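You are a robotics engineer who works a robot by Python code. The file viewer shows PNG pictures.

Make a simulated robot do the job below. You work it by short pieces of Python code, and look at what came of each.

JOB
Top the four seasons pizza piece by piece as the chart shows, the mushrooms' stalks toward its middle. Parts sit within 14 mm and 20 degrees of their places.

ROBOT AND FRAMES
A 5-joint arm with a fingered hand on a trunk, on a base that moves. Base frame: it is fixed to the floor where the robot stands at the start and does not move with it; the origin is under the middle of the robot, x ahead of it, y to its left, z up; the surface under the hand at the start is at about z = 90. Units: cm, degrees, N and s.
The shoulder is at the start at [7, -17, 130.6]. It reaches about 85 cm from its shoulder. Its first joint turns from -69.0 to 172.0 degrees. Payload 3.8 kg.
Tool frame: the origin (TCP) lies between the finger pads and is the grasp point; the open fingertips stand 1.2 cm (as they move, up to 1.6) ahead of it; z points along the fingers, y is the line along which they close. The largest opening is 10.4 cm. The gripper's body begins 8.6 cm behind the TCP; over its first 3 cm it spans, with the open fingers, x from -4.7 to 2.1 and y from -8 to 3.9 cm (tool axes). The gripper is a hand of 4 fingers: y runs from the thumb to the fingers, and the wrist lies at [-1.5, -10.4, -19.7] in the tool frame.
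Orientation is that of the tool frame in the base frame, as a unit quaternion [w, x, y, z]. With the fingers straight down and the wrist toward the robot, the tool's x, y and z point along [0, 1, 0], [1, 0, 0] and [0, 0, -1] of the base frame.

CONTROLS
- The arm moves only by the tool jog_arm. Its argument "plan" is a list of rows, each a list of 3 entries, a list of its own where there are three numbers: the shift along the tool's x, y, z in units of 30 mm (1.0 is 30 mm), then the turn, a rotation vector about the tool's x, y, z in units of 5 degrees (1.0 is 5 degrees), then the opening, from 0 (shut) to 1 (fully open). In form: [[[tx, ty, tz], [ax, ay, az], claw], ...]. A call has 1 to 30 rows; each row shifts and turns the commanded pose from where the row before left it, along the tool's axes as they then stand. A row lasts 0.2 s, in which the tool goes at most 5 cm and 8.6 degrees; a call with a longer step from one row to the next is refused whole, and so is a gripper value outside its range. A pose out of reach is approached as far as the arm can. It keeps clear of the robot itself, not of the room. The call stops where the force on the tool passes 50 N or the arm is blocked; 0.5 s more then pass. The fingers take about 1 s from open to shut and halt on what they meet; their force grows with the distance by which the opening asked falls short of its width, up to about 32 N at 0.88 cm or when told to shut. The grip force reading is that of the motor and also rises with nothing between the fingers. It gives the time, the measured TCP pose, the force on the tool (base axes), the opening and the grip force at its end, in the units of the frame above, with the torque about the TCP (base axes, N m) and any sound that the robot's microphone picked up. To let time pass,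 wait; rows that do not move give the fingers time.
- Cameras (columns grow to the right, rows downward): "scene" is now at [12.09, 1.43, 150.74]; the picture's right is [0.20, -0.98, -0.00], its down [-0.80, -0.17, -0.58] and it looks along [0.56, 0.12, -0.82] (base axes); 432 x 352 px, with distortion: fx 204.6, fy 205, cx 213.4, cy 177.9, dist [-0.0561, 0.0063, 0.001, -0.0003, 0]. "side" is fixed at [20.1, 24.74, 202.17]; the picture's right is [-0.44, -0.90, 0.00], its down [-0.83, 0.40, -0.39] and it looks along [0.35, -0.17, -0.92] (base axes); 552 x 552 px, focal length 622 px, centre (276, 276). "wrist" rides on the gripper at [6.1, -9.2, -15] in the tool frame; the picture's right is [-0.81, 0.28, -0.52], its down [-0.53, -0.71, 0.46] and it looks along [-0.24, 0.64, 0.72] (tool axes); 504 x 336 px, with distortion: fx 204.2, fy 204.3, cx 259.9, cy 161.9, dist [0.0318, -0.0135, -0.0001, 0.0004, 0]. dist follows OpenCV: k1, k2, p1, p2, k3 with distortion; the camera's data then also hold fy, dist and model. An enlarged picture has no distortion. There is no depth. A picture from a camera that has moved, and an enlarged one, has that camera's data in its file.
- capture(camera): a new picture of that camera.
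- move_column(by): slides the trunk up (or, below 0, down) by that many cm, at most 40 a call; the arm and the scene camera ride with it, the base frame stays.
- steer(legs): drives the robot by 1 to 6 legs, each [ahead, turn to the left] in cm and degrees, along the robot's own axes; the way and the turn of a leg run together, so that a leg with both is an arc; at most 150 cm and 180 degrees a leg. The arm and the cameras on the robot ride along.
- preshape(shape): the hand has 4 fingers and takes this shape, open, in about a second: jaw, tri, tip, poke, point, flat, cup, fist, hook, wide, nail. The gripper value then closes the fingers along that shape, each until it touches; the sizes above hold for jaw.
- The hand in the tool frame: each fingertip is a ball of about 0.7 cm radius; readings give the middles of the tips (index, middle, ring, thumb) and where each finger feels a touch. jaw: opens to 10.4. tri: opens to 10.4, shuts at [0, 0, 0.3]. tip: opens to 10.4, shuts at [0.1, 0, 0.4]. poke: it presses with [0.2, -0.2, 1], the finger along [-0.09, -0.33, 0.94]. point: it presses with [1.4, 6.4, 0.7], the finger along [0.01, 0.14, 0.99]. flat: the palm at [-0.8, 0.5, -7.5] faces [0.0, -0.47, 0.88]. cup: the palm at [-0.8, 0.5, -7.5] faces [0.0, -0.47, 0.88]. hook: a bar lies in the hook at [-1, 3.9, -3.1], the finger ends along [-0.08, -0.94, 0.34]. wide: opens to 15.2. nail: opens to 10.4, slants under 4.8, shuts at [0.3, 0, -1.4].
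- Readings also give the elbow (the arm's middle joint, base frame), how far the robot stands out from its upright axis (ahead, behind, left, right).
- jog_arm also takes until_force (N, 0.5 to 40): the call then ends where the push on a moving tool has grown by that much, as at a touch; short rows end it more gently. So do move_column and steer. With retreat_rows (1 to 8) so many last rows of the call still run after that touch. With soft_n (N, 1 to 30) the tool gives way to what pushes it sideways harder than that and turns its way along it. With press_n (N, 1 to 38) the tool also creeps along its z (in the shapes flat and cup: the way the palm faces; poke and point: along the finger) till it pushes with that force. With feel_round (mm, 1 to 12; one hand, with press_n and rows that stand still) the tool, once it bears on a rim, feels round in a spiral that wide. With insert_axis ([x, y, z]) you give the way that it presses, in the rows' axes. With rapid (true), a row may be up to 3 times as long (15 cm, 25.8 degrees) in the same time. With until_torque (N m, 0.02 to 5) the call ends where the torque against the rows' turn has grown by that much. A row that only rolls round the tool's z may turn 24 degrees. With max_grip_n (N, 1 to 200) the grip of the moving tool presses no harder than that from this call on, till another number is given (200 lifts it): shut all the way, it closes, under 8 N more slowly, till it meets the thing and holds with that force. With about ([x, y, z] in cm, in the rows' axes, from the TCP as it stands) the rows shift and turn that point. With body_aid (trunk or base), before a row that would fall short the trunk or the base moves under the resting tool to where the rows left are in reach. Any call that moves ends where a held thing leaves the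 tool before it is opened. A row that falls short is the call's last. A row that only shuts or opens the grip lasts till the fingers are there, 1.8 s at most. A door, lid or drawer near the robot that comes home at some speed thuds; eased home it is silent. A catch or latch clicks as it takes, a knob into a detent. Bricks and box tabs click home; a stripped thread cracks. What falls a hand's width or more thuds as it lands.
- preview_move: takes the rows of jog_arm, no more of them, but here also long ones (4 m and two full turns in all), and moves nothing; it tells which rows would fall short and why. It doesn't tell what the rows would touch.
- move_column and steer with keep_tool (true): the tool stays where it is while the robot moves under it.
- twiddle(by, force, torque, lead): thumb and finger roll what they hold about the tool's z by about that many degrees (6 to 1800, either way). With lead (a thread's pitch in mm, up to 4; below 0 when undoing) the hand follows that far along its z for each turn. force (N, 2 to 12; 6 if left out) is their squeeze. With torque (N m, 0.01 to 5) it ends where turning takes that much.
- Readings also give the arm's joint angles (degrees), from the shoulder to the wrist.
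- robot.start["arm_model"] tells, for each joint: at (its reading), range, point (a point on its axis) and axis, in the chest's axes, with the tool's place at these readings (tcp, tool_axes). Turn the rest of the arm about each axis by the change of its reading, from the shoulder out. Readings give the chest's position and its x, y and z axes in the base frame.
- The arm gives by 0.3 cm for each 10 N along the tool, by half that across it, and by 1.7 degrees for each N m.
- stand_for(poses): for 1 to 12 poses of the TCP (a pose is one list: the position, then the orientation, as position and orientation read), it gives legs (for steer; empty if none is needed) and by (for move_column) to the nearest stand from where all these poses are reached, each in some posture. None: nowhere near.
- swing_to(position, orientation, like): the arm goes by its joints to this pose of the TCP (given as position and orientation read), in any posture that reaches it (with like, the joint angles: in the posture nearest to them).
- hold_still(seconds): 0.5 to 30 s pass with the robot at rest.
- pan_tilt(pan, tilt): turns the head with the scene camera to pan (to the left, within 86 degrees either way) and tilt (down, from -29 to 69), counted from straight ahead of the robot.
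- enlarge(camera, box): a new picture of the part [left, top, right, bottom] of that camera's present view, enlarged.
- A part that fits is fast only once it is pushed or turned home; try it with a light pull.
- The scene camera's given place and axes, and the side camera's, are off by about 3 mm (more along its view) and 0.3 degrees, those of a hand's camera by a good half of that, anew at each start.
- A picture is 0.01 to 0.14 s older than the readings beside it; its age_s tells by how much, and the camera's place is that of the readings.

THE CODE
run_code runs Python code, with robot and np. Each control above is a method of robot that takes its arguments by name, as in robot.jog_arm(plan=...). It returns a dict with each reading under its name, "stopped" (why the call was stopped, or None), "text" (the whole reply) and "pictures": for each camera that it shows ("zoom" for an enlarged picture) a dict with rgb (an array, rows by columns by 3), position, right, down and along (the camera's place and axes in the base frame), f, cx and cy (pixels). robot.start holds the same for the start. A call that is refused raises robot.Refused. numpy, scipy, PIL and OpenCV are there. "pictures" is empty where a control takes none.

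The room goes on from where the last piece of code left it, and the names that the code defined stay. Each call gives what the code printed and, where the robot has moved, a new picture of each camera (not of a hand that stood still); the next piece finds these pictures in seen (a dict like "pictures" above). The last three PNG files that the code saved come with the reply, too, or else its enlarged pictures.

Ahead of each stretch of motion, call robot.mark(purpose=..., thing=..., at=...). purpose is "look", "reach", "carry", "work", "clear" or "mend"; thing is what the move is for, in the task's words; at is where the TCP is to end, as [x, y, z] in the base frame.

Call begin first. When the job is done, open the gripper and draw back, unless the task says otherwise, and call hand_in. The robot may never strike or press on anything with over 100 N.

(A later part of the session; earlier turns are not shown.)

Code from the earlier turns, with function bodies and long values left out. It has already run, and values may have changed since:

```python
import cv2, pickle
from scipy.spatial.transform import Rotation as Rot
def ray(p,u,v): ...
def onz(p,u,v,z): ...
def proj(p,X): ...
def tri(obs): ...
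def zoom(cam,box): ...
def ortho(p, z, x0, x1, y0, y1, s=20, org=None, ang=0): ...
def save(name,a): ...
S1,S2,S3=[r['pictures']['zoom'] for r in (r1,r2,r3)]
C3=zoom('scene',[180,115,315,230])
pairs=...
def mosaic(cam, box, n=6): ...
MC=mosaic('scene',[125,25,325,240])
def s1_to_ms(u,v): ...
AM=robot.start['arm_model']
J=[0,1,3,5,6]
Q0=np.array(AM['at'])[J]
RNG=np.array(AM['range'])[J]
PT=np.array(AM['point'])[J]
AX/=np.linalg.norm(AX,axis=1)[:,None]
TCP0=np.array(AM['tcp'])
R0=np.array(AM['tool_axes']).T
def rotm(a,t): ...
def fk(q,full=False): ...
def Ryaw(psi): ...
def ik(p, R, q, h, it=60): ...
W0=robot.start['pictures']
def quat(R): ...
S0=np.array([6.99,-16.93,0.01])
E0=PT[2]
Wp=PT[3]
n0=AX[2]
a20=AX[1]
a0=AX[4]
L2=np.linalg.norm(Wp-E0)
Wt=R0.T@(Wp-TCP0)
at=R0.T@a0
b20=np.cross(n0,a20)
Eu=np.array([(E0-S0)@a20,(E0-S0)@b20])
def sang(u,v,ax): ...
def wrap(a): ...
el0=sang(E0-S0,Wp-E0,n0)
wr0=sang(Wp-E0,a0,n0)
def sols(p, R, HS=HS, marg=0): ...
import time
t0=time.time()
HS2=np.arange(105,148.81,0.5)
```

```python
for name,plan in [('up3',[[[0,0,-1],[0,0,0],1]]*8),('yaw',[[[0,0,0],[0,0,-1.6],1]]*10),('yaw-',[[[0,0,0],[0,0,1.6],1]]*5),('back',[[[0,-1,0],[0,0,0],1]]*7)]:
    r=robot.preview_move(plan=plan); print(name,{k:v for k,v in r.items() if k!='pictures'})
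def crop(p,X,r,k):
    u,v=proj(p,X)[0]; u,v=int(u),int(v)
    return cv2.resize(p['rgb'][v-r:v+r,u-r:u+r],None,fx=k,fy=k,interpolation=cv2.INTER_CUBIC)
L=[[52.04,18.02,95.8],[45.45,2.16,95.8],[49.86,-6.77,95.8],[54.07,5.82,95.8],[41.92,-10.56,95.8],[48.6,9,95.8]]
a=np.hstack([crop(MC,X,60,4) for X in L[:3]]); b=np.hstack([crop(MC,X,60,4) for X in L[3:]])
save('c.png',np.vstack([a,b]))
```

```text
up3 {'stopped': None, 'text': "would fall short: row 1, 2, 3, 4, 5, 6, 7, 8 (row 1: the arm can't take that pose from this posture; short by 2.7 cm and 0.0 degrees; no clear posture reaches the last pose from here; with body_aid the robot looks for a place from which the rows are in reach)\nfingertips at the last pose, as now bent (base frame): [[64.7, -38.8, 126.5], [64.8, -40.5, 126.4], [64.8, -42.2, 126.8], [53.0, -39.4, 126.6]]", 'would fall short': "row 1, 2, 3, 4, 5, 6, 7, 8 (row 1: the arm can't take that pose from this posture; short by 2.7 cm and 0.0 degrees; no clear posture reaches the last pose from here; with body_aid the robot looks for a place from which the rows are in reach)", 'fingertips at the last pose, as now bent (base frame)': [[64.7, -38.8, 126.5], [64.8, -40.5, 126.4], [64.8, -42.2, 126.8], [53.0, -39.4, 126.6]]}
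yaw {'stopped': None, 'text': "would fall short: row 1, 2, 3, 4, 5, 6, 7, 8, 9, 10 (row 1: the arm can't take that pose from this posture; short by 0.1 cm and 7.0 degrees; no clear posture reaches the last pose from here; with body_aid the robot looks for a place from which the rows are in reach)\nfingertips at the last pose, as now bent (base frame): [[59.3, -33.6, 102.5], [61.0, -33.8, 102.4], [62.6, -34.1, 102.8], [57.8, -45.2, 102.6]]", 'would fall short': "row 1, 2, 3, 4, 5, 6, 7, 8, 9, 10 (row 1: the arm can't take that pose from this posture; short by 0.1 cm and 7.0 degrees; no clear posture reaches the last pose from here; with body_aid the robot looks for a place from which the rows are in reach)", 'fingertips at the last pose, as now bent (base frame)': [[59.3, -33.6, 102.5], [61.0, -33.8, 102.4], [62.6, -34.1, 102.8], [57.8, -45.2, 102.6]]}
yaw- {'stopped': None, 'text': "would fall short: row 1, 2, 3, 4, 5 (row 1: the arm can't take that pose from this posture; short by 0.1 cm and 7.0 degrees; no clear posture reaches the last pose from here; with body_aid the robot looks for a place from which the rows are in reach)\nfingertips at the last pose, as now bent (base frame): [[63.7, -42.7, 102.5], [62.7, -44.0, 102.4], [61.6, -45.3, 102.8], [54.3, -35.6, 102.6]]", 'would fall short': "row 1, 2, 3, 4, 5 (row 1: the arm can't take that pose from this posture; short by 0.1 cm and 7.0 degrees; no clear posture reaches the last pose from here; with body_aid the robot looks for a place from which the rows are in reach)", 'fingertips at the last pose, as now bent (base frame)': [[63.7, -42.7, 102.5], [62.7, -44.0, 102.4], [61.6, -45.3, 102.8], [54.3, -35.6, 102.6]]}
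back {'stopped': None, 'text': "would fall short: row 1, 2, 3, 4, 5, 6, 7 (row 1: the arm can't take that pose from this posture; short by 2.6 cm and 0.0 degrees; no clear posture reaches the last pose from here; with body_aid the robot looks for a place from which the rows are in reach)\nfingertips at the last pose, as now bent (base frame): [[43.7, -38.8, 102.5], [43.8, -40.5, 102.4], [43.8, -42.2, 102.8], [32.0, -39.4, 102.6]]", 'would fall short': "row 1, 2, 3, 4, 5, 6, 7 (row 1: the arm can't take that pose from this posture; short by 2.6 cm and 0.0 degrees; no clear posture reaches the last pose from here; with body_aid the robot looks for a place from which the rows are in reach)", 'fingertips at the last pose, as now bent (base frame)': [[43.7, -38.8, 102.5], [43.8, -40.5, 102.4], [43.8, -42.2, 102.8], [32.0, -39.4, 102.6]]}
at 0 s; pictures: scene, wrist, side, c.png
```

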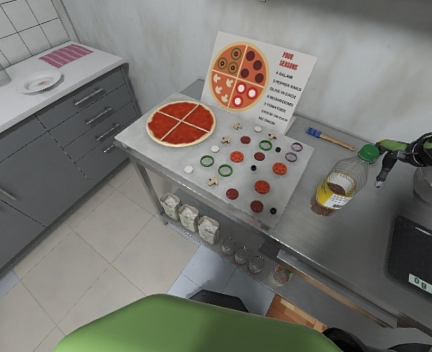

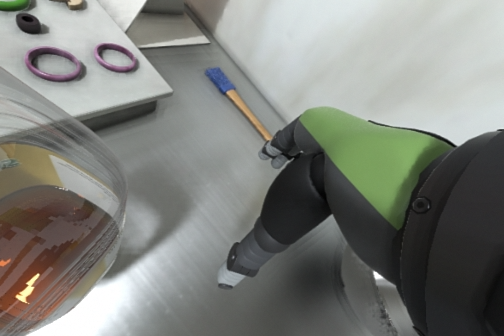

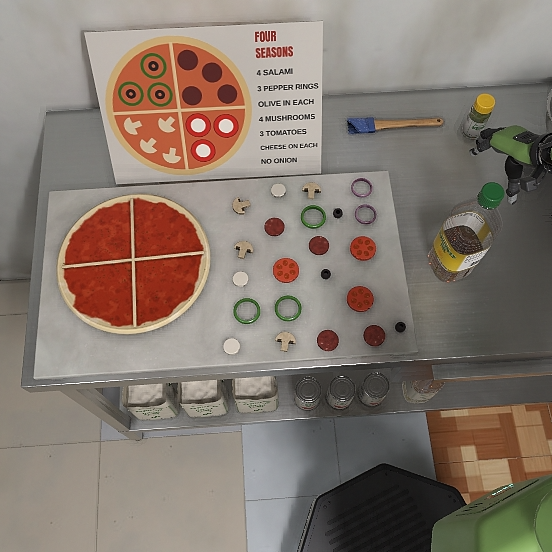

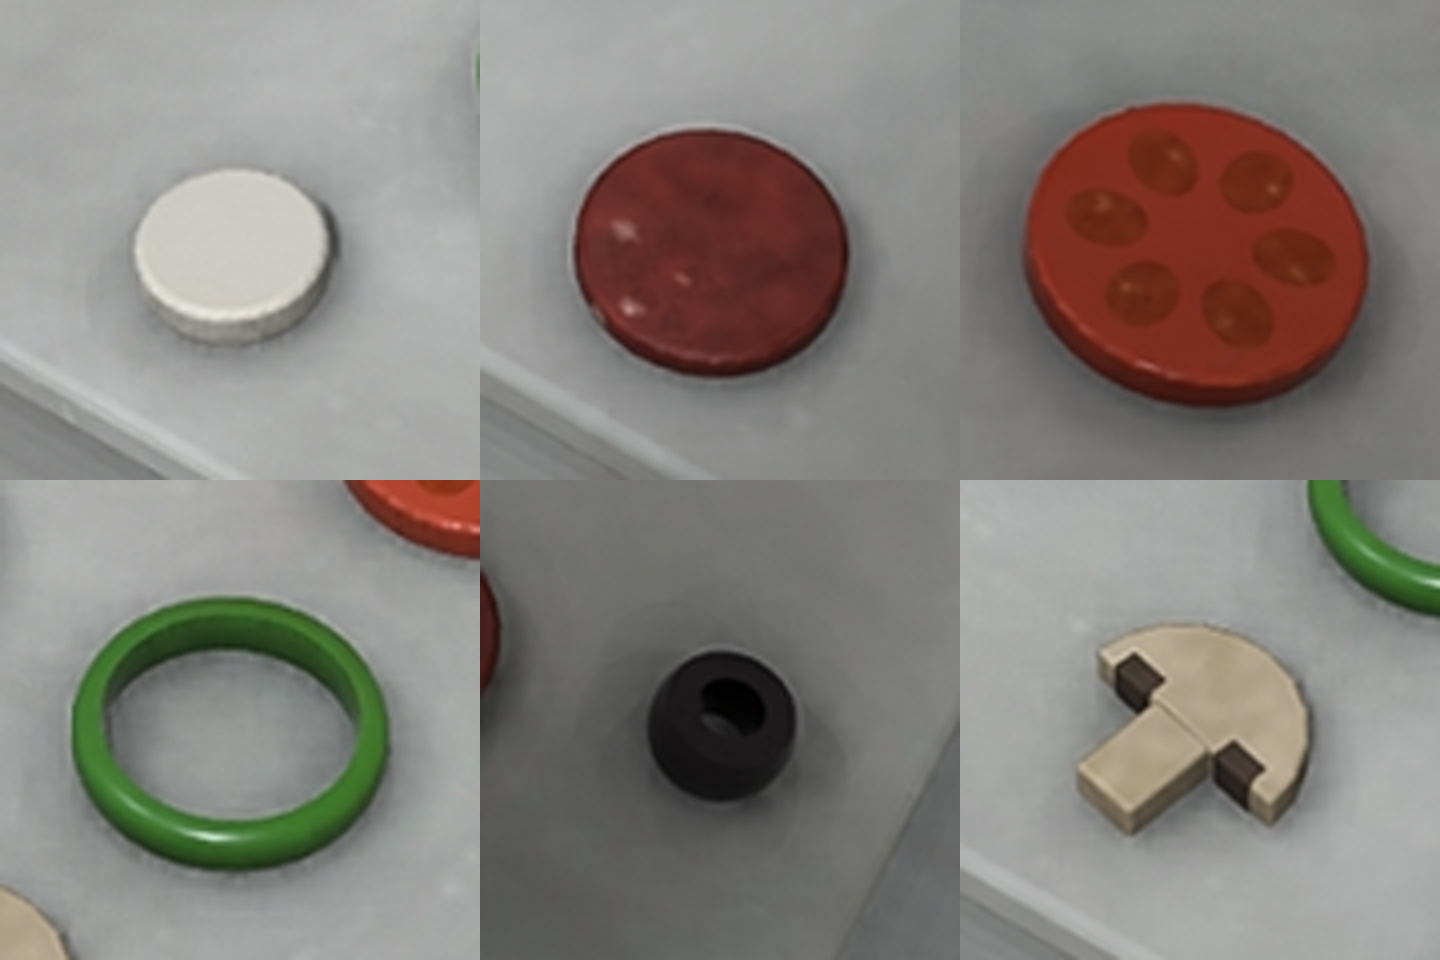

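```python
def q2R(o): return Rot.from_quat([o[1],o[2],o[3],o[0]]).as_matrix()
def rows_from(p0,Rr,poses,claws):
    rows=[];p,R=np.array(p0,float),Rr
    for (pn,Rn),c in zip(poses,claws):
        t=R.T@(pn-p)/3.0; rv=np.degrees(Rot.from_matrix(R.T@Rn).as_rotvec())/5
        rows.append([[float(x) for x in t],[float(x) for x in rv],float(c)]); p,R=pn,Rn
    return rows
def prev(rows):
    r=robot.preview_move(plan=rows); return r.get('would fall short',r['text'])
p0,Ra=fk(Q0)
for dq in ([20,0,0,0,0],[0,-30,0,0,0],[0,0,30,0,0],[0,0,0,40,0],[0,0,0,0,-60],[-5,-40,20,20,-40]):
  for n in (1,10):
    poses=[fk(Q0+np.array(dq)*k/n) for k in range(1,n+1)]
    print(dq,n,prev(rows_from(p0,Ra,poses,[1]*n))[:260])
for d in (0.1,0.2,0.3,0.5,1):
    print('up',d,prev([[[0,0,-d/3],[0,0,0],1]])[:200])
for d in (0.5,1,2,3):
    print('yaw',d,prev([[[0,0,0],[0,0,d/5],1]])[:200])
```

```text
[20, 0, 0, 0, 0] 1 row 1 (row 1: the arm can't take that pose from this posture; short by 16.4 cm and 16.0 degrees; another posture of the arm reaches the last pose; with body_aid the robot looks for a place from which the rows are in reach)
[20, 0, 0, 0, 0] 10 every row is in reach
fingertips at the last pose, as now bent (base frame): [[70.8, -38.8, 124.0], [70.9, -40.5, 123.9], [70.8, -42.2, 124.3], [59.8, -39.4, 120.1]]
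[0, -30, 0, 0, 0] 1 every row is in reach
fingertips at the last pose, as now bent (base frame): [[52.8, -50.5, 93.6], [52.2, -52.0, 93.0], [51.5, -53.6, 92.9], [41.9, -46.4, 94.3]]
[0, -30, 0, 0, 0] 10 every row is in reach
fingertips at the last pose, as now bent (base frame): [[52.8, -50.4, 93.6], [52.2, -51.9, 93.0], [51.5, -53.5, 92.8], [41.8, -46.3, 94.3]]
[0, 0, 30, 0, 0] 1 row 1 (row 1: the arm can't take that pose from this posture; short by 24.0 cm and 27.0 degrees; another posture of the arm reaches the last pose; with body_aid the robot looks for a place from which the rows are in reach)
[0, 0, 30, 0, 0] 10 every row is in reach
fingertips at the last pose, as now bent (base frame): [[44.3, -21.2, 94.8], [44.6, -22.7, 94.2], [45.0, -24.4, 94.0], [33.9, -24.6, 98.9]]
[0, 0, 0, 40, 0] 1 row 1 (row 1: the arm can't take that pose from this posture; short by 13.4 cm and 35.0 degrees; another posture of the arm reaches the last pose; with body_aid the robot looks for a place from which the rows are in reach)
[0, 0, 0, 40, 0] 10 every row is in reach
fingertips at the last pose, as now bent (base frame): [[50.7, -28.2, 100.1], [51.0, -29.7, 99.3], [51.5, -31.3, 99.0], [41.2, -32.8, 105.1]]
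[0, 0, 0, 0, -60] 1 every row is in reach
fingertips at the last pose, as now bent (base frame): [[62.8, -39.1, 101.2], [64.1, -39.9, 102.0], [65.2, -40.5, 103.2], [55.3, -47.4, 104.4]]
[0, 0, 0, 0, -60] 10 every row is in reach
fingertips at the last pose, as now bent (base frame): [[62.8, -39.1, 101.2], [64.1, -39.9, 102.0], [65.2, -40.6, 103.2], [55.3, -47.4, 104.4]]
[-5, -40, 20, 20, -40] 1 row 1 (row 1: the arm can't take that pose from this posture; short by 30.3 cm and 38.0 degrees; another posture of the arm reaches the last pose; with body_aid the robot looks for a place from which the rows are in reach)
[-5, -40, 20, 20, -40] 10 every row is in reach
fingertips at the last pose, as now bent (base frame): [[35.4, -25.7, 90.4], [36.0, -27.0, 89.3], [36.6, -28.5, 88.7], [25.0, -31.1, 91.0]]
up 0.1 every row is in reach
fingertips at the last pose, as now bent (base frame): [[64.7, -38.8, 102.6], [64.8, -40.5, 102.5], [64.8, -42.2, 102.9], [53.0, -39.4, 102.7]]
up 0.2 every row is in reach
fingertips at the last pose, as now bent (base frame): [[64.7, -38.8, 102.7], [64.8, -40.5, 102.6], [64.8, -42.2, 103.0], [53.0, -39.4, 102.8]]
up 0.3 every row is in reach
fingertips at the last pose, as now bent (base frame): [[64.7, -38.8, 102.8], [64.8, -40.5, 102.7], [64.8, -42.2, 103.1], [53.0, -39.4, 102.9]]
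up 0.5 every row is in reach
fingertips at the last pose, as now bent (base frame): [[64.7, -38.8, 103.0], [64.8, -40.5, 102.9], [64.8, -42.2, 103.3], [53.0, -39.4, 103.1]]
up 1 row 1 (row 1: the arm can't take that pose from this posture; short by 0.6 cm and 0.0 degrees; no clear posture reaches the last pose from here; it does with the tool turned by [-11.0, -11.0, 0.0] deg
yaw 0.5 every row is in reach
fingertips at the last pose, as now bent (base frame): [[64.7, -38.9, 102.5], [64.7, -40.6, 102.4], [64.7, -42.3, 102.8], [53.0, -39.4, 102.6]]
yaw 1 every row is in reach
fingertips at the last pose, as now bent (base frame): [[64.7, -38.9, 102.5], [64.7, -40.6, 102.4], [64.7, -42.3, 102.8], [53.0, -39.3, 102.6]]
yaw 2 every row is in reach
fingertips at the last pose, as now bent (base frame): [[64.7, -39.0, 102.5], [64.7, -40.7, 102.4], [64.7, -42.4, 102.8], [53.0, -39.2, 102.6]]
yaw 3 every row is in reach
fingertips at the last pose, as now bent (base frame): [[64.7, -39.1, 102.5], [64.7, -40.8, 102.4], [64.6, -42.5, 102.8], [53.0, -39.1, 102.6]]
at 0 s; pictures: scene, wrist, side
```

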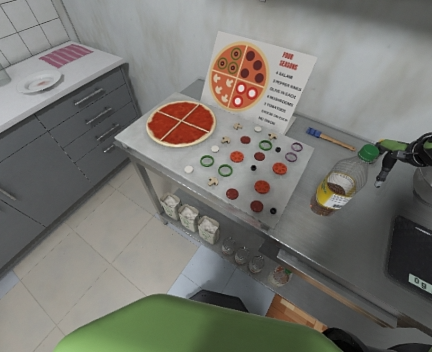

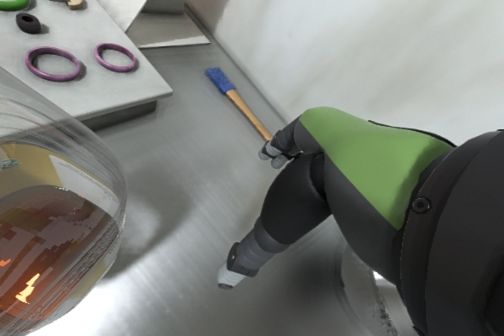

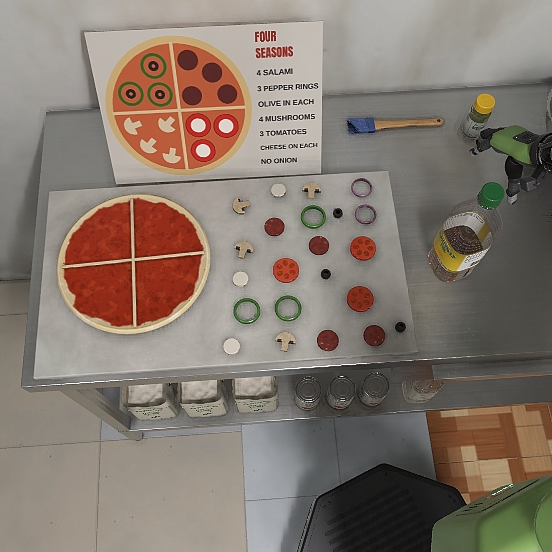

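```python
def Rtool(psi,tau=0,phi=0):
    return Ryaw(psi)@rotm([0,1,0],np.radians(tau))@rotm([1,0,0],np.radians(phi))
def vrot(ax,th,v):
    th=np.radians(th)[...,None]
    return v*np.cos(th)+np.cross(ax,v)*np.sin(th)+ax*np.sum(ax*v,-1,keepdims=True)*(1-np.cos(th))
x5=R0[:,0]
def branch(P,R):
    # P: TCP in chest frame (...,3); R (3,3) ; main branch; returns constraint g and q
    W=P+R@Wt; a=R@at; D=W-S0
    n=np.cross(D,a); n/=np.linalg.norm(n,axis=-1,keepdims=True)
    res=[]
    for sn in(1,-1):
        nn=sn*n
        a2=np.cross(nn,[0,1,0]); a2/=np.linalg.norm(a2,axis=-1,keepdims=True); a2=a2*np.sign(a2[...,2:3])
        E=Eu[0]*a2+Eu[1]*np.cross(nn,a2)
        g=np.linalg.norm(D-E,axis=-1)-L2
        d1=sang(a20,a2,AX[0]); n1=vrot(AX[0],d1,n0); d2=sang(n1,nn,a2)
        d3=sang(E,D-E,nn)-el0; d4=sang(D-E,a,nn)-wr0
        d5=sang(nn,R[:,0],a)-sang(n0,x5,a0)
        q=Q0+np.stack([d1,d2,d3,d4,d5],-1); mid=RNG.mean(1); q=mid+wrap(q-mid)
        res.append((g,q))
    return res
print([(g,q) for g,q in branch(TCP0[None],R0)])
GX=np.arange(-20,71,2.);GY=np.arange(-90,-14,2.);GP=np.arange(-80,141,5.);GD=np.arange(10,56,1.)
def table(tau):
    T=np.full((len(GX),len(GY),len(GP)),np.nan); Q=np.full(T.shape+(5,),np.nan)
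    X,Y,D=np.meshgrid(GX,GY,GD,indexing='ij'); P=np.stack([X,Y,-D],-1)
    for k,psi in enumerate(GP):
        for g,q in branch(P,Rtool(psi+.01,tau)):
            ok=(g[...,:-1]*g[...,1:]<0)&(np.abs(g[...,:-1]-g[...,1:])<4)
            t=g[...,:-1]/(g[...,:-1]-g[...,1:]+1e-12); qq=q[...,:-1,:]+t[...,None]*wrap(q[...,1:,:]-q[...,:-1,:])
            ok&=np.all(qq>=RNG[:,0]+2,-1)&np.all(qq<=RNG[:,1]-2,-1)&(qq[...,1]>55)
            for i,j,l in zip(*np.where(ok)):
                d=GD[l]+t[i,j,l]
                if not T[i,j,k]>d: T[i,j,k]=d; Q[i,j,k]=qq[i,j,l]
    return T,Q
t0=time.time(); T0,QT=table(0); print(time.time()-t0)
import matplotlib; matplotlib.use('Agg'); import matplotlib.pyplot as plt
import warnings; warnings.filterwarnings('ignore')
fig,ax=plt.subplots(2,2,figsize=(14,12))
PP=np.where(np.isnan(T0),np.nan,GP[None,None,:])
for a,(M,t) in zip(ax.ravel(),[(np.nanmin(T0,2)+97,'hmin'),(np.nanmax(T0,2)+97,'hmax'),(np.nanmin(PP,2),'yawmin'),(np.nanmax(PP,2),'yawmax')]):
    c=a.pcolormesh(GX,GY,M.T,cmap='turbo'); plt.colorbar(c); a.set_title(t); a.set_aspect('equal'); a.grid()
plt.savefig('map.png',dpi=80)
sd=W0['side']; sc=W0['scene']
for uv in [(22,388),(200,379),(420,362),(551,355)]: print('edge',onz(sd,*uv,90).round(1), onz(sd,*uv,90)[:2]@[np.cos(np.radians(-22.4)),np.sin(np.radians(-22.4))])
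for uv in [(383,463),(318,497),(470,490),(298,545)]: print('base',[onz(sd,*uv,z)[:2].round(1) for z in (10,25)])
```

```text
[(array([-0.00733507]), array([[-53.00676404, 139.72755927,  89.7145017 ,   0.27292996,
        139.72755749]])), (array([47.95207088]), array([[-53.00676404, -40.27244073, 164.21817138, -74.21301036,
        -40.27244251]]))]
15.056367874145508
Traceback (most recent call last):
  File "code11", line 39, in <module>
    import matplotlib; matplotlib.use('Agg'); import matplotlib.pyplot as plt
    ^^^^^^^^^^^^^^^^^
ModuleNotFoundError: No module named 'matplotlib'
at 0 s; pictures: none, as the robot has not moved
```

```python
import warnings; warnings.filterwarnings('ignore')
PP=np.where(np.isnan(T0),np.nan,GP[None,None,:])
def pm(M,t):
    print(t); print('    '+' '.join(f'{y:4.0f}' for y in GY[::-2]))
    for i in range(len(GX)-1,-1,-2): print(f'{GX[i]:3.0f} '+' '.join('   .' if np.isnan(v) else f'{v:4.0f}' for v in M[i,::-2]))
for M,t in [(np.nanmin(T0,2)+97,'hmin'),(np.nanmax(T0,2)+97,'hmax'),(np.nanmin(PP,2),'yawmin'),(np.nanmax(PP,2),'yawmax')]: pm(M,t)
sd=W0['side']; sc=W0['scene']
for uv in [(22,388),(200,379),(420,362),(551,355)]: print('edge',onz(sd,*uv,90).round(1), onz(sd,*uv,90)[:2]@[np.cos(np.radians(-22.4)),np.sin(np.radians(-22.4))])
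for uv in [(383,463),(318,497),(470,490),(298,545)]: print('base',[onz(sd,*uv,z)[:2].round(1) for z in (10,25)])
z=zoom('side',[270,300,552,552])
```

```text
.    .    .    .    .    .    .    .    .    .  148  143  136  135  137  136  132    .
 -6    .    .    .    .    .    .    .    .    .    .    .    .  142  131  143  143  138  133    .
-10    .    .    .    .    .    .    .    .    .    .    .    .  139    .    .    .  140  133    .
-14    .    .    .    .    .    .    .    .    .    .    .    .    .    .    .    .  139    .    .
-18    .    .    .    .    .    .    .    .    .    .    .    .    .    .    .    .    .    .    .
hmax
     -16  -20  -24  -28  -32  -36  -40  -44  -48  -52  -56  -60  -64  -68  -72  -76  -80  -84  -88
 70    .    .    .    .    .    .    .    .    .    .    .    .    .    .    .    .    .    .    .
 66    .    .    .    .    .    .    .  114  119  114    .    .    .    .    .    .    .    .    .
 62    .    .    .    .    .    .  125  126  124  125  121  113    .    .    .    .    .    .    .
 58    .    .    .    .  117  128  130  129  130  128  125  122  114    .    .    .    .    .    .
 54    .    .    .  118  128  132  132  133  132  131  131  128  124  117    .    .    .    .    .
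 50    .    .  118  127  134  133  135  135  135  135  133  131  130  126    .    .    .    .    .
 46    .    .  125  131  134  135  136  137  137  137  137  135  133  130  125    .    .    .    .
 42    .  121  128  133  135  135  137  139  139  139  139  138  136  134  130  124    .    .    .
 38  113  125  130  133  136  138  139  140  141  141  141  140  139  137  134  129    .    .    .
 34  119  129  133  136  139  141  142  143  144  144  143  143  142  140  137  133  125    .    .
 30  124  132  136  139  141  143  145  146  147  147  146  145  144  142  140  136  130    .    .
 26  125  134  138  141  145  148  150  151  152  151  150  149  147  145  142  139  134  121    .
 22    .    .  140  144  148  150  151  152  152  152  152  152  150  147  144  141  137  128    .
 18    .    .    .    .  149  152  152  152  151  151  152  151  151  150  147  143  139  131    .
 14    .    .    .    .    .    .    .    .    .  152  151  152  152  152  149  145  140  133    .
 10    .    .    .    .    .    .    .    .    .  152  151  152  151  152  151  147  142  135    .
  6    .    .    .    .    .    .    .    .    .    .  152  151  152  151  151  148  143  136    .
  2    .    .    .    .    .    .    .    .    .    .  152  151  150  150  152  149  144  137    .
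 -2    .    .    .    .    .    .    .    .    .    .    .  150  148  147  147  150  144  136    .
 -6    .    .    .    .    .    .    .    .    .    .    .    .  145  143  143  150  144  135    .
-10    .    .    .    .    .    .    .    .    .    .    .    .  141    .    .    .  142  133    .
-14    .    .    .    .    .    .    .    .    .    .    .    .    .    .    .    .  139    .    .
-18    .    .    .    .    .    .    .    .    .    .    .    .    .    .    .    .    .    .    .
yawmin
     -16  -20  -24  -28  -32  -36  -40  -44  -48  -52  -56  -60  -64  -68  -72  -76  -80  -84  -88
 70    .    .    .    .    .    .    .    .    .    .    .    .    .    .    .    .    .    .    .
 66    .    .    .    .    .    .    .    0  -10  -10    .    .    .    .    .    .    .    .    .
 62    .    .    .    .    .    .   -5  -10  -10  -15  -15  -15    .    .    .    .    .    .    .
 58    .    .    .    .   15   -5  -10  -10  -15  -15  -15  -15  -15    .    .    .    .    .    .
 54    .    .    .   20    0  -10  -10  -15  -15  -15  -20  -20  -20  -20    .    .    .    .    .
 50    .    .   25    5  -10  -10  -15  -15  -20  -20  -20  -20  -25  -25    .    .    .    .    .
 46    .    .   10   -5  -10  -15  -15  -20  -20  -25  -25  -25  -25  -25  -25    .    .    .    .
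 42    .   25    5  -10  -15  -15  -20  -25  -25  -25  -30  -30  -30  -30  -30  -30    .    .    .
 38   50   35   15  -10  -15  -20  -25  -30  -30  -30  -35  -35  -35  -35  -35  -35    .    .    .
 34   70   50   25    5  -20  -25  -30  -35  -35  -40  -40  -40  -40  -40  -40  -40  -35    .    .
 30   85   55   30    5  -15  -35  -40  -40  -45  -45  -45  -45  -45  -45  -45  -40  -40    .    .
 26  110   65   30   -5    0  -45  -50  -15  -50  -50  -50  -50  -50  -50  -50  -45  -45  -40    .
 22    .    .   20   15   10   10  -70  -70  -65    0  -60  -60  -55  -55  -55  -50  -50  -45    .
 18    .    .    .    .   20   15  -80  -80   20   15    5  -65  -65  -60  -60  -55  -55  -50    .
 14    .    .    .    .    .    .    .    .    .   20   15  -75  -70  -70  -65  -60  -60  -55    .
 10    .    .    .    .    .    .    .    .    .   25   20    5   -5  -75  -70  -65  -65  -60    .
  6    .    .    .    .    .    .    .    .    .    .   20   10   -5  -20  -75  -70  -70  -65    .
  2    .    .    .    .    .    .    .    .    .    .   20   10    0  -15  -80  -75  -75  -70    .
 -2    .    .    .    .    .    .    .    .    .    .    .   15    5  -10  -30  -80  -75  -70    .
 -6    .    .    .    .    .    .    .    .    .    .    .    .   10   -5  -25  -80  -80  -75    .
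-10    .    .    .    .    .    .    .    .    .    .    .    .   15    .    .    .  -80  -80    .
-14    .    .    .    .    .    .    .    .    .    .    .    .    .    .    .    .  -80    .    .
-18    .    .    .    .    .    .    .    .    .    .    .    .    .    .    .    .    .    .    .
yawmax
     -16  -20  -24  -28  -32  -36  -40  -44  -48  -52  -56  -60  -64  -68  -72  -76  -80  -84  -88
 70    .    .    .    .    .    .    .    .    .    .    .    .    .    .    .    .    .    .    .
 66    .    .    .    .    .    .    .    0    0  -10    .    .    .    .    .    .    .    .    .
 62    .    .    .    .    .    .   15   15   10    5   -5  -15    .    .    .    .    .    .    .
 58    .    .    .    .   25   30   30   30   25   20   10    0  -15    .    .    .    .    .    .
 54    .    .    .   35   45   50   50   45   40   35   25   10    0  -20    .    .    .    .    .
 50    .    .   40   55   65   70   75   70   65   50   40   25   10   -5    .    .    .    .    .
 46    .    .   60   80  115  125  115  110  110   80   60   40   25    5  -10    .    .    .    .
 42    .   65   90  115  125  115  105  100   95   95   90   60   35   20    0  -20    .    .    .
 38   50   90  115  125  115  100   95   85   85   80   80   80   50   30   10  -10    .    .    .
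 34   80  110  120  115   95   85   75   75   70   70   70   70   65   40   15   -5  -25    .    .
 30  100  120  120   90   75   65   60   60   60   60   60   60   65   45   25    0  -20    .    .
 26  115  125   75   55   50   45   45   45   45   50   50   50   55   55   30    5  -15  -40    .
 22    .    .   35   30   30   35   35   35   40   40   40   45   45   55   30    5  -15  -40    .
 18    .    .    .    .   20   25   25   30   30   35   35   40   40   45   35   10  -15  -35    .
 14    .    .    .    .    .    .    .    .    .   30   30   35   35   40   35    5  -15  -40    .
 10    .    .    .    .    .    .    .    .    .   25   25   30   30   35   30    5  -20  -40    .
  6    .    .    .    .    .    .    .    .    .    .   25   25   30   30   25   -5  -25  -45    .
  2    .    .    .    .    .    .    .    .    .    .   20   25   25   30   15  -15  -35  -50    .
 -2    .    .    .    .    .    .    .    .    .    .    .   20   25   25    0  -25  -45  -60    .
 -6    .    .    .    .    .    .    .    .    .    .    .    .   20   25  -25  -45  -55  -70    .
-10    .    .    .    .    .    .    .    .    .    .    .    .   20    .    .    .  -70  -80    .
-14    .    .    .    .    .    .    .    .    .    .    .    .    .    .    .    .  -80    .    .
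-18    .    .    .    .    .    .    .    .    .    .    .    .    .    .    .    .    .    .    .
edge [63.5 55.  90. ] 37.72732005091812
edge [50.8 25.2 90. ] 37.30958991302114
edge [ 35.8 -12.6  90. ] 37.89020012470779
edge [ 26.2 -35.2  90. ] 37.64995626448868
base [array([ 25.3, -13.3]), array([ 24.9, -10.3])]
base [array([25.4,  8.5]), array([25. ,  9.8])]
base [array([  7.5, -32.3]), array([  8.5, -27.9])]
base [array([16.5, 19.6]), array([16.7, 20. ])]
at 0 s; pictures: 080_zoom.png
```

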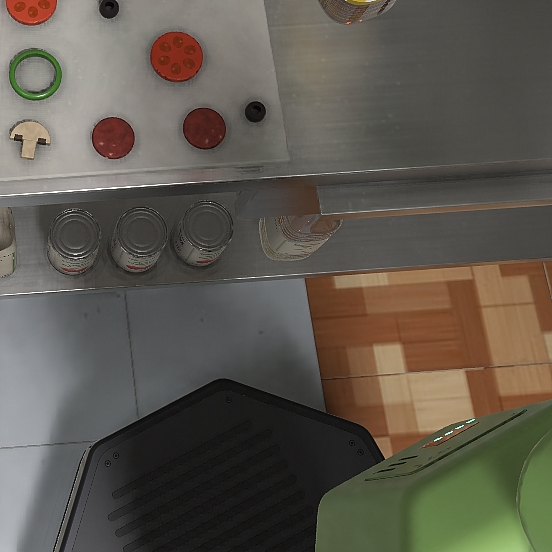

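```python
def u2(a): return np.array([np.cos(np.radians(a)),np.sin(np.radians(a))])
PC=np.array([75.24,27.63]); PA=-19.4
CH={'S1':(2.82,9.8),'S2':(7.21,7.21),'S3':(2.83,2.83),'S4':(9.8,2.82),
    'P1':(-3.82,9.01),'P2':(-9.01,3.82),'P3':(-3.39,3.39),
    'T1':(3.39,-3.39),'T2':(9.01,-3.82),'T3':(3.82,-9.01),
    'M1':(-9.6,-2.78),'M2':(-2.7,-2.7),'M3':(-7.06,-7.06),'M4':(-2.78,-9.6)}
def tgt(k): u,w=CH[k]; return PC+w*u2(PA)+u*u2(PA-90)
PCS={k:tri([(S3,*a),(C3,*b)])[0][:2] for k,(a,b) in pairs.items() if k!='corner'}
def o2xy(u,v): return np.array([95-v/18-.22,45-u/18+.18])
PCS.update(mu1=o2xy(733,320),mu2=o2xy(982,372),mu3=o2xy(667,477),mu4=o2xy(651,831))
pts={k:v for k,v in PCS.items() if not k.startswith('on')}; pts.update({k:tgt(k) for k in CH})
names=list(pts); PW=np.array([pts[k] for k in names])
HMIN=np.nanmin(T0,2)+96.5; HMAX=np.nanmax(T0,2)+96.5
ok=(T0+96.5<148)&(T0+96.5>118); NY=ok.sum(2)*5
from scipy.ndimage import map_coordinates
def torob(P,st):
    c,s=np.cos(np.radians(st[2])),np.sin(np.radians(st[2])); D=np.array(P)[...,:2]-np.array(st[:2])
    return np.stack([c*D[...,0]+s*D[...,1],-s*D[...,0]+c*D[...,1]],-1)
def look(M,Pr,order=1): return map_coordinates(M.astype(float),[(Pr[:,0]-GX[0])/2,(Pr[:,1]-GY[0])/2],order=order,cval=0)
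res=[]
for d0 in (-4,-2,0,2,4):
  for l0 in range(0,70,2):
    for hd in range(-10,100,3):
        xy=d0*u2(-22.4)+l0*u2(67.6); st=(*xy,hd); Pr=torob(PW,st)
        ny=look(NY,Pr); res.append((np.sort(ny)[:3].mean(),ny.min(),ny.mean(),d0,l0,hd))
res.sort(reverse=True)
for r in res[:25]: print(np.round(r,1))
_,_,_,d0,l0,hd=res[0]; st=(*(d0*u2(-22.4)+l0*u2(67.6)),hd); Pr=torob(PW,st)
for k,p,a,b,n in zip(names,Pr,look(HMIN,Pr,0),look(HMAX,Pr,0),look(NY,Pr)): print(k,p.round(0),round(a),round(b),round(n))
```

```text
[15.5 11.9 76.1  2.  68.   2. ]
[15.2 11.7 74.5  0.  66.   5. ]
[14.9 12.  73.1 -2.  64.   8. ]
[14.3  8.  70.6 -4.  62.  11. ]
[14.1  7.3 72.3  0.  68.   2. ]
[13.   9.8 75.7  0.  68.   5. ]
[12.8 11.2 68.7 -4.  60.  11. ]
[12.7 10.2 70.1 -2.  62.   8. ]
[12.5  6.3 73.9 -2.  66.   8. ]
[12.4  4.4 71.  -2.  66.   5. ]
[12.3  3.7 71.3 -4.  64.  11. ]
[12.2  2.5 68.9 -4.  64.   8. ]
[12.1  5.6 69.7 -4.  58.  14. ]
[11.6  7.2 71.7  0.  64.   5. ]
[10.7  4.3 78.2  4.  68.   2. ]
[10.5  4.3 71.6 -2.  60.  11. ]
[10.5  4.4 71.3 -4.  60.  14. ]
[10.4  1.1 72.2 -2.  68.   5. ]
[10.2  6.1 72.2 -4.  62.  14. ]
[10.2  2.4 73.3 -2.  68.   8. ]
[ 9.8  3.9 77.   2.  66.   5. ]
[ 9.7  4.1 78.5  2.  68.   5. ]
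[ 9.6  0.6 72.8  2.  66.   2. ]
[ 9.5  3.2 68.8 -2.  64.   5. ]
[ 9.4  2.6 74.2  4.  68.  -1. ]
ch1 [ 47. -67.] 117 129 32
ch2 [ 34. -52.] 135 143 114
ch3 [ 23. -45.] 145 151 15
sa1 [ 40. -63.] 115 138 80
sa2 [ 33. -68.] 115 140 82
sa3 [ 16. -61.] 144 151 25
sa4 [ 13. -68.] 134 151 57
to1 [ 31. -60.] 130 143 110
to2 [ 28. -75.] 119 137 57
to3 [ 20. -70.] 120 147 111
pe1 [ 39. -70.] 116 135 51
pe2 [ 27. -50.] 142 148 73
pe3 [ 24. -57.] 141 151 54
ol1 [ 37. -75.] 114 133 33
ol2 [ 27. -66.] 126 145 113
ol3 [ 12. -73.] 123 148 78
mu1 [ 47. -59.] 111 134 61
mu2 [ 44. -73.] 116 125 20
mu3 [ 39. -55.] 126 141 121
mu4 [ 19. -54.] 147 151 12
S1 [ 54. -42.] 108 133 52
S2 [ 50. -45.] 107 134 73
S3 [ 48. -40.] 113 135 107
S4 [ 45. -46.] 119 136 131
P1 [ 56. -36.] 107 129 30
P2 [ 53. -29.] 109 125 19
P3 [ 51. -34.] 110 133 65
T1 [ 42. -38.] 129 136 135
T2 [ 39. -43.] 131 138 124
T3 [ 36. -36.] 136 139 124
M1 [ 47. -26.] 111 125 50
M2 [ 45. -33.] 122 133 128
M3 [ 42. -27.] 114 130 113
M4 [ 38. -30.] 131 134 141
at 0 s; pictures: none, as the robot has not moved
```

```python
TT={0:(T0,QT)}
for tau in (-16,-8,8,16): TT[tau]=table(tau)
st=(*(0*u2(-22.4)+64*u2(67.6)),8); Pr=torob(PW,st)
def idx(p): return int(round((p[0]-GX[0])/2)),int(round((p[1]-GY[0])/2))
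for k,p in zip(names,Pr):
    s=f'{k:4s}{p.round(0)} '
    for tau in (-16,-8,0,8,16):
        t=TT[tau][0][idx(p)]+96.5; o=~np.isnan(t)
        s+= f'| {np.nanmin(t):.0f}-{np.nanmax(t):.0f} y{GP[o].min():.0f}..{GP[o].max():.0f} ' if o.any() else '| - '
    print(s)
```

```text
ch1 [ 43. -69.] | 111-131 y-10..35 | 114-131 y-20..20 | 115-130 y-30..5 | 117-130 y-40..-10 | 116-131 y-55..-20 
ch2 [ 32. -53.] | 138-145 y-20..85 | 138-145 y-30..75 | 137-145 y-40..65 | 136-145 y-55..55 | 133-146 y-70..50 
ch3 [ 22. -45.] | 142-151 y-50..60 | 144-151 y-60..45 | 145-151 y-70..35 | 143-151 y-80..30 | 146-151 y-10..25 
sa1 [ 37. -64.] | 118-138 y-15..75 | 117-139 y-25..65 | 117-139 y-35..50 | 114-139 y-45..35 | 113-139 y-60..20 
sa2 [ 29. -69.] | 117-142 y-25..75 | 115-142 y-35..65 | 121-142 y-45..45 | 119-142 y-55..30 | 118-142 y-70..15 
sa3 [ 13. -59.] | 146-151 y-60..55 | 147-151 y20..40 | 146-151 y5..30 | 144-151 y-10..25 | 142-151 y-20..15 
sa4 [  9. -67.] | 140-151 y15..55 | 140-151 y-65..45 | 139-151 y-15..35 | 137-150 y-25..25 | 133-150 y-35..20 
to1 [ 28. -61.] | 135-148 y-30..80 | 136-147 y-40..65 | 135-146 y-50..55 | 133-147 y-60..50 | 129-148 y-75..45 
to2 [ 24. -76.] | 123-140 y-35..35 | 124-140 y-40..20 | 124-140 y-50..5 | 125-140 y-60..-10 | 122-140 y-75..-20 
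to3 [ 16. -69.] | 133-151 y-45..65 | 133-151 y-55..55 | 132-151 y-65..45 | 129-151 y-80..35 | 120-151 y-50..30 
pe1 [ 35. -72.] | 119-137 y-20..45 | 120-137 y-30..30 | 120-137 y-40..15 | 121-137 y-50..0 | 118-137 y-65..-10 
pe2 [ 26. -50.] | 144-151 y-35..70 | 144-151 y-40..60 | 144-151 y-50..45 | 142-151 y-65..40 | 141-151 y-30..35 
pe3 [ 22. -57.] | 144-151 y-45..65 | 144-151 y-50..55 | 144-151 y-60..40 | 142-151 y-75..35 | 140-151 y-25..30 
ol1 [ 33. -76.] | 117-136 y-25..30 | 118-135 y-30..15 | 118-134 y-40..0 | 120-134 y-50..-15 | 119-135 y-65..-25 
ol2 [ 24. -66.] | 131-148 y-35..75 | 131-147 y-45..65 | 129-147 y-55..55 | 126-147 y-65..45 | 116-148 y-80..40 
ol3 [  8. -71.] | 125-151 y-55..55 | 125-151 y-65..45 | 124-151 y-75..30 | 127-151 y-80..10 | 129-151 y-60..-10 
mu1 [ 44. -62.] | 116-135 y-10..65 | 114-136 y-20..55 | 114-136 y-30..40 | 114-135 y-40..25 | 115-136 y-55..10 
mu2 [ 40. -75.] | 115-131 y-15..25 | 116-130 y-20..10 | 117-129 y-30..-5 | 119-130 y-45..-20 | 119-131 y-60..-30 
mu3 [ 36. -57.] | 130-142 y-20..95 | 130-141 y-25..85 | 129-141 y-35..75 | 126-141 y-50..70 | 121-142 y-65..65 
mu4 [ 17. -53.] | 148-151 y35..55 | 148-151 y-60..45 | 147-151 y10..35 | 146-151 y0..25 | 144-150 y-10..20 
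S1  [ 53. -45.] | 110-131 y5..70 | 107-132 y-5..60 | 110-132 y-15..45 | 111-132 y-25..30 | 108-131 y-35..20 
S2  [ 49. -48.] | 110-134 y0..90 | 109-135 y-10..80 | 109-135 y-20..65 | 113-134 y-30..45 | 113-135 y-45..30 
S3  [ 47. -42.] | 116-135 y0..140 | 116-135 y-5..130 | 113-135 y-15..120 | 112-135 y-30..115 | 113-134 y-40..50 
S4  [ 44. -48.] | 123-137 y-5..120 | 124-138 y-15..110 | 123-138 y-25..100 | 119-137 y-35..95 | 109-137 y-50..90 
P1  [ 56. -39.] | 111-129 y10..60 | 111-131 y0..50 | 109-131 y-10..40 | 112-132 y-25..25 | 110-129 y-30..15 
P2  [ 54. -32.] | 109-123 y25..65 | 109-125 y15..55 | 107-127 y0..45 | 111-129 y-15..30 | 111-126 y-20..20 
P3  [ 51. -37.] | 114-134 y5..95 | 113-133 y0..85 | 113-133 y-10..70 | 113-134 y-25..55 | 113-131 y-30..40 
T1  [ 41. -40.] | 130-135 y0..125 | 130-136 y-10..115 | 129-137 y-20..105 | 127-137 y-35..100 | 124-136 y-45..95 
T2  [ 38. -45.] | 135-140 y-10..105 | 135-140 y-15..95 | 134-140 y-30..85 | 132-140 y-40..80 | 129-140 y-55..75 
T3  [ 36. -38.] | 135-140 y-5..105 | 136-139 y-15..95 | 136-139 y-25..90 | 135-140 y-40..80 | 133-140 y-50..80 
M1  [ 48. -29.] | 113-125 y25..90 | 111-127 y15..80 | 113-129 y0..65 | 110-130 y-15..55 | 113-129 y-25..40 
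M2  [ 45. -35.] | 125-133 y5..140 | 125-135 y-5..135 | 124-135 y-15..125 | 121-134 y-25..115 | 114-133 y-35..105 
M3  [ 43. -29.] | 124-129 y15..140 | 123-133 y0..130 | 121-132 y-10..115 | 117-131 y-20..105 | 113-130 y-30..80 
M4  [ 39. -31.] | 131-135 y5..130 | 133-135 y-5..120 | 132-135 y-15..115 | 131-135 y-30..105 | 128-136 y-40..100
at 0 s; pictures: none, as the robot has not moved
```

```python
MDIR={'mu1':-91,'mu2':156,'mu3':141,'mu4':148}
TDIR={k:np.degrees(np.arctan2(*(PC-tgt(k))[::-1])) for k in('M1','M2','M3','M4')}
print(TDIR)
from scipy.ndimage import distance_transform_edt
MARG={}
for tau in TT:
    T=TT[tau][0]+96.0; okk=(T<148.3)&(T>112)
    MARG[tau]=distance_transform_edt(np.pad(okk,1),sampling=(2,2,2.0))[1:-1,1:-1,1:-1]  # cm, 5 deg ~ 2cm
def marg(P,yawb,st,tau=0):
    Pr=torob(P,st); psi=wrap(yawb-st[2]-30)+30
    return map_coordinates(MARG[tau],[[(Pr[0]-GX[0])/2],[(Pr[1]-GY[0])/2],[(psi-GP[0])/5]],order=1,cval=0)[0]
import itertools
def stand(d0,l0,hd): return (*(d0*u2(-22.4)+l0*u2(67.6)),hd)
for d0,l0 in [(0,64),(0,56),(0,48),(3,64),(3,56),(-3,60)]:
    print('stand',d0,l0)
    for m in MDIR:
        s=m
        for M in TDIR:
            best=(0,)
            for g in (0,90,180,270):
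              for tau in (-8,0,8):
                a=max((marg(PCS[m],MDIR[m]+g,stand(d0,l0,h),tau),h) for h in range(-30,60,4))
                b=max((marg(tgt(M),TDIR[M]+g,stand(d0,l0,h),tau),h) for h in range(-30,60,4))
                c=(round(min(a[0],b[0]),1),g,tau,a[1],b[1],round(a[0],1),round(b[0],1))
                if c>best: best=c
            s+=f' {M}:'+str([float(x) for x in best])
        print(s)
```

```text
{'M1': np.float64(-93.24986469188832), 'M2': np.float64(-64.40000000000002), 'M3': np.float64(-64.39999999999999), 'M4': np.float64(-35.55013530811166)}
stand 0 64
mu1 M1:[5.2, 90.0, 8.0, 18.0, 30.0, 8.0, 5.2] M2:[8.7, 90.0, 0.0, 18.0, 14.0, 8.7, 12.9] M3:[8.7, 90.0, 0.0, 18.0, 22.0, 8.7, 9.8] M4:[8.7, 90.0, 0.0, 18.0, 10.0, 8.7, 11.5]
mu2 M1:[3.2, 180.0, 8.0, 6.0, 22.0, 3.2, 7.1] M2:[3.2, 180.0, 0.0, 26.0, 10.0, 3.2, 3.8] M3:[3.2, 180.0, 0.0, 26.0, 14.0, 3.2, 3.6] M4:[0.5, 180.0, -8.0, 38.0, 6.0, 2.1, 0.5]
mu3 M1:[3.3, 180.0, 8.0, 14.0, 22.0, 3.3, 7.1] M2:[3.0, 180.0, 8.0, 14.0, 10.0, 3.3, 3.0] M3:[2.7, 180.0, 8.0, 14.0, 14.0, 3.3, 2.7] M4:[0.0, 270.0, 8.0, 10.0, 58.0, 6.4, 0.0]
mu4 M1:[7.1, 180.0, 8.0, -18.0, 22.0, 9.4, 7.1] M2:[3.8, 180.0, 0.0, -10.0, 10.0, 5.7, 3.8] M3:[3.6, 180.0, 0.0, -10.0, 14.0, 5.7, 3.6] M4:[0.5, 180.0, -8.0, -10.0, 6.0, 2.9, 0.5]
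stand 0 56
mu1 M1:[3.4, 90.0, 8.0, 18.0, 38.0, 10.6, 3.4] M2:[10.6, 90.0, 8.0, 18.0, 22.0, 10.6, 13.9] M3:[9.8, 90.0, 8.0, 18.0, 30.0, 10.6, 9.8] M4:[10.6, 90.0, 8.0, 18.0, 18.0, 10.6, 12.0]
mu2 M1:[6.2, 180.0, 8.0, 26.0, 30.0, 6.2, 8.7] M2:[4.2, 180.0, 0.0, 38.0, 18.0, 4.2, 4.3] M3:[4.2, 180.0, 8.0, 26.0, 22.0, 6.2, 4.2] M4:[2.4, 180.0, -8.0, 46.0, 14.0, 2.4, 2.7]
mu3 M1:[1.8, 180.0, 8.0, 22.0, 30.0, 1.8, 8.7] M2:[1.8, 180.0, 8.0, 22.0, 18.0, 1.8, 2.9] M3:[1.8, 180.0, 8.0, 22.0, 22.0, 1.8, 4.2] M4:[0.0, 270.0, 8.0, 10.0, 58.0, 8.6, 0.0]
mu4 M1:[6.3, 180.0, 8.0, -10.0, 30.0, 6.3, 8.7] M2:[3.4, 180.0, 0.0, -10.0, 18.0, 3.4, 4.3] M3:[4.2, 180.0, 8.0, -10.0, 22.0, 6.3, 4.2] M4:[1.9, 180.0, -8.0, -2.0, 14.0, 1.9, 2.7]
stand 0 48
mu1 M1:[4.9, 180.0, -8.0, 30.0, 38.0, 4.9, 13.2] M2:[9.2, 90.0, 8.0, 26.0, 30.0, 9.2, 11.7] M3:[9.2, 90.0, 8.0, 26.0, 38.0, 9.2, 9.5] M4:[9.2, 90.0, 8.0, 26.0, 30.0, 9.2, 12.3]
mu2 M1:[5.3, 180.0, 8.0, 30.0, 38.0, 5.3, 9.2] M2:[4.0, 180.0, 8.0, 30.0, 30.0, 5.3, 4.0] M3:[4.4, 180.0, 8.0, 30.0, 30.0, 5.3, 4.4] M4:[2.0, 180.0, 0.0, 42.0, 26.0, 2.7, 2.0]
mu3 M1:[0.9, 180.0, 8.0, 30.0, 38.0, 0.9, 9.2] M2:[0.9, 180.0, 8.0, 30.0, 30.0, 0.9, 4.0] M3:[0.9, 180.0, 8.0, 30.0, 30.0, 0.9, 4.4] M4:[0.4, 180.0, 8.0, 30.0, 26.0, 0.9, 0.4]
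mu4 M1:[2.8, 180.0, 8.0, -2.0, 38.0, 2.8, 9.2] M2:[2.8, 180.0, 8.0, -2.0, 30.0, 2.8, 4.0] M3:[2.8, 180.0, 8.0, -2.0, 30.0, 2.8, 4.4] M4:[1.7, 180.0, 0.0, 2.0, 26.0, 1.7, 2.0]
stand 3 64
mu1 M1:[5.3, 90.0, 8.0, 14.0, 26.0, 10.1, 5.3] M2:[10.1, 90.0, 8.0, 14.0, 14.0, 10.1, 13.5] M3:[9.1, 90.0, 8.0, 14.0, 22.0, 10.1, 9.1] M4:[9.5, 90.0, 8.0, 14.0, 6.0, 10.1, 9.5]
mu2 M1:[5.0, 180.0, 8.0, 10.0, 18.0, 5.0, 7.7] M2:[3.3, 180.0, 0.0, 26.0, 10.0, 4.8, 3.3] M3:[4.2, 180.0, 0.0, 26.0, 10.0, 4.8, 4.2] M4:[0.2, 180.0, -8.0, 38.0, 6.0, 3.2, 0.2]
mu3 M1:[3.2, 180.0, 8.0, 10.0, 18.0, 3.2, 7.7] M2:[2.0, 180.0, 8.0, 10.0, 6.0, 3.2, 2.0] M3:[3.0, 180.0, 8.0, 10.0, 10.0, 3.2, 3.0] M4:[0.0, 270.0, 8.0, 6.0, 58.0, 7.0, 0.0]
mu4 M1:[7.7, 180.0, 8.0, -22.0, 18.0, 9.8, 7.7] M2:[3.3, 180.0, 0.0, -18.0, 10.0, 6.1, 3.3] M3:[4.2, 180.0, 0.0, -18.0, 10.0, 6.1, 4.2] M4:[0.2, 180.0, -8.0, -14.0, 6.0, 3.2, 0.2]
stand 3 56
mu1 M1:[4.2, 180.0, -8.0, 18.0, 26.0, 4.2, 11.2] M2:[11.6, 90.0, 8.0, 14.0, 22.0, 11.6, 11.6] M3:[7.9, 90.0, 8.0, 14.0, 30.0, 11.6, 7.9] M4:[9.8, 90.0, 8.0, 14.0, 18.0, 11.6, 9.8]
mu2 M1:[7.1, 180.0, 8.0, 22.0, 26.0, 7.1, 7.8] M2:[4.1, 180.0, 0.0, 30.0, 18.0, 4.1, 4.7] M3:[4.2, 180.0, 8.0, 22.0, 22.0, 7.1, 4.2] M4:[2.3, 180.0, -8.0, 34.0, 14.0, 2.3, 2.6]
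mu3 M1:[2.2, 180.0, 8.0, 18.0, 26.0, 2.2, 7.8] M2:[2.2, 180.0, 8.0, 18.0, 18.0, 2.2, 3.4] M3:[2.2, 180.0, 8.0, 18.0, 22.0, 2.2, 4.2] M4:[0.0, 270.0, 8.0, 6.0, 58.0, 9.1, 0.0]
mu4 M1:[5.3, 180.0, 8.0, -14.0, 26.0, 5.3, 7.8] M2:[3.4, 180.0, 8.0, -14.0, 18.0, 5.3, 3.4] M3:[4.2, 180.0, 8.0, -14.0, 22.0, 5.3, 4.2] M4:[1.3, 180.0, -8.0, -10.0, 14.0, 1.3, 2.6]
stand -3 60
mu1 M1:[4.2, 90.0, 8.0, 22.0, 34.0, 7.7, 4.2] M2:[8.1, 90.0, 0.0, 26.0, 22.0, 8.1, 11.7] M3:[8.1, 90.0, 0.0, 26.0, 26.0, 8.1, 10.0] M4:[8.1, 90.0, 0.0, 26.0, 14.0, 8.1, 13.0]
mu2 M1:[3.1, 180.0, 8.0, 10.0, 26.0, 3.1, 7.2] M2:[2.3, 180.0, 8.0, 10.0, 18.0, 3.1, 2.3] M3:[3.1, 180.0, 8.0, 10.0, 18.0, 3.1, 3.4] M4:[1.3, 180.0, -8.0, 46.0, 10.0, 1.3, 2.0]
mu3 M1:[2.4, 180.0, 8.0, 22.0, 26.0, 2.4, 7.2] M2:[2.3, 180.0, 8.0, 22.0, 18.0, 2.4, 2.3] M3:[2.4, 180.0, 8.0, 22.0, 18.0, 2.4, 3.4] M4:[0.0, 270.0, 8.0, 18.0, 58.0, 6.5, 0.0]
mu4 M1:[7.2, 180.0, 8.0, -10.0, 26.0, 7.6, 7.2] M2:[3.6, 180.0, 0.0, -6.0, 18.0, 4.3, 3.6] M3:[4.3, 180.0, 0.0, -6.0, 18.0, 4.3, 5.0] M4:[1.9, 180.0, -8.0, -2.0, 10.0, 1.9, 2.0]
at 0 s; pictures: none, as the robot has not moved
```

```python
for uv in [(0,275),(60,222),(130,165)]: print('cab floor',onz(sc,*uv,0).round(0))
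for uv in [(0,128),(60,97),(120,62)]: print('cab top',onz(sc,*uv,90).round(0))
print('leg',onz(sd,135,438,0).round(0), onz(sc,163,225,0).round(0))
def show(r,keys=('t','stopped','position','orientation','contact_force','grip_width','grasp_force','fingertips','joint angles','robot x, y, heading','chest position')):
    print({k:r[k] for k in keys if k in r})
robot.mark(purpose='reach',thing='salami',at=[45.45,2.16,96.0])
r=robot.preshape(shape='nail'); print(r['text'])
r=robot.move_column(by=16.5); print(r['text'])
```

```text
cab floor [  3. 155.   0.]
cab floor [ 49. 135.   0.]
cab floor [115. 104.   0.]
cab top [ 62. 115.  90.]
cab top [ 89. 101.  90.]
cab top [130.  87.  90.]
leg [67. 52.  0.] [64. 52. -0.]
t: 0.9
position: [58.8, -39.37, 102.75]
orientation: [0.0, 0.707, 0.707, 0.0]
contact_force: [-0.6, -0.1, 0.2]
moment: [-0.02, -0.03, 0.0]
grip_width: 10.32
grasp_force: 0.1
shape: nail
fingertips: [[0.14, 5.79, 0.27], [-0.84, -0.39, -4.24], [-2.49, -0.68, -5.05], [0.05, -5.9, 0.26]]
joint angles: [-53.0, 139.7, 0.0, 89.7, 0.0, 0.3, 139.7]
elbow: [29.37, -38.45, 143.81]
trunk travel left (down, up): [-75.8, 18.2]
robot x, y, heading: [0.06, 0.02, -0.1]
stands out: [65.6, 27.2, 30.9, 47.1]
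chest position: [0.05, -0.0, 130.61]
chest axes: [[1.0, 0.0, 0.0], [0.0, 1.0, 0.0002], [0.0, -0.0002, 1.0]]
head pan, tilt: [11.7, 54.8]
t: 3.4
position: [58.82, -39.52, 119.25]
orientation: [0.0, 0.707, 0.707, 0.0]
contact_force: [1.1, 0.0, 0.5]
moment: [-0.01, -0.04, -0.04]
grip_width: 10.41
grasp_force: 0.1
shape: nail
fingertips: [[0.01, 5.79, 0.19], [-0.89, -0.43, -4.71], [-2.51, -0.79, -5.5], [-0.05, -6.03, 0.16]]
joint angles: [-53.0, 139.6, 0.0, 89.8, 0.0, 0.2, 139.7]
elbow: [29.27, -38.82, 160.24]
trunk travel left (down, up): [-92.3, 1.7]
robot x, y, heading: [0.06, 0.02, -0.1]
stands out: [65.6, 27.2, 30.9, 47.2]
chest position: [0.01, -0.14, 146.95]
chest axes: [[1.0, 0.0, -0.0002], [0.0, 1.0, 0.0005], [0.0002, -0.0005, 1.0]]
head pan, tilt: [11.7, 54.8]
at 3 s; pictures: scene, wrist, side
```

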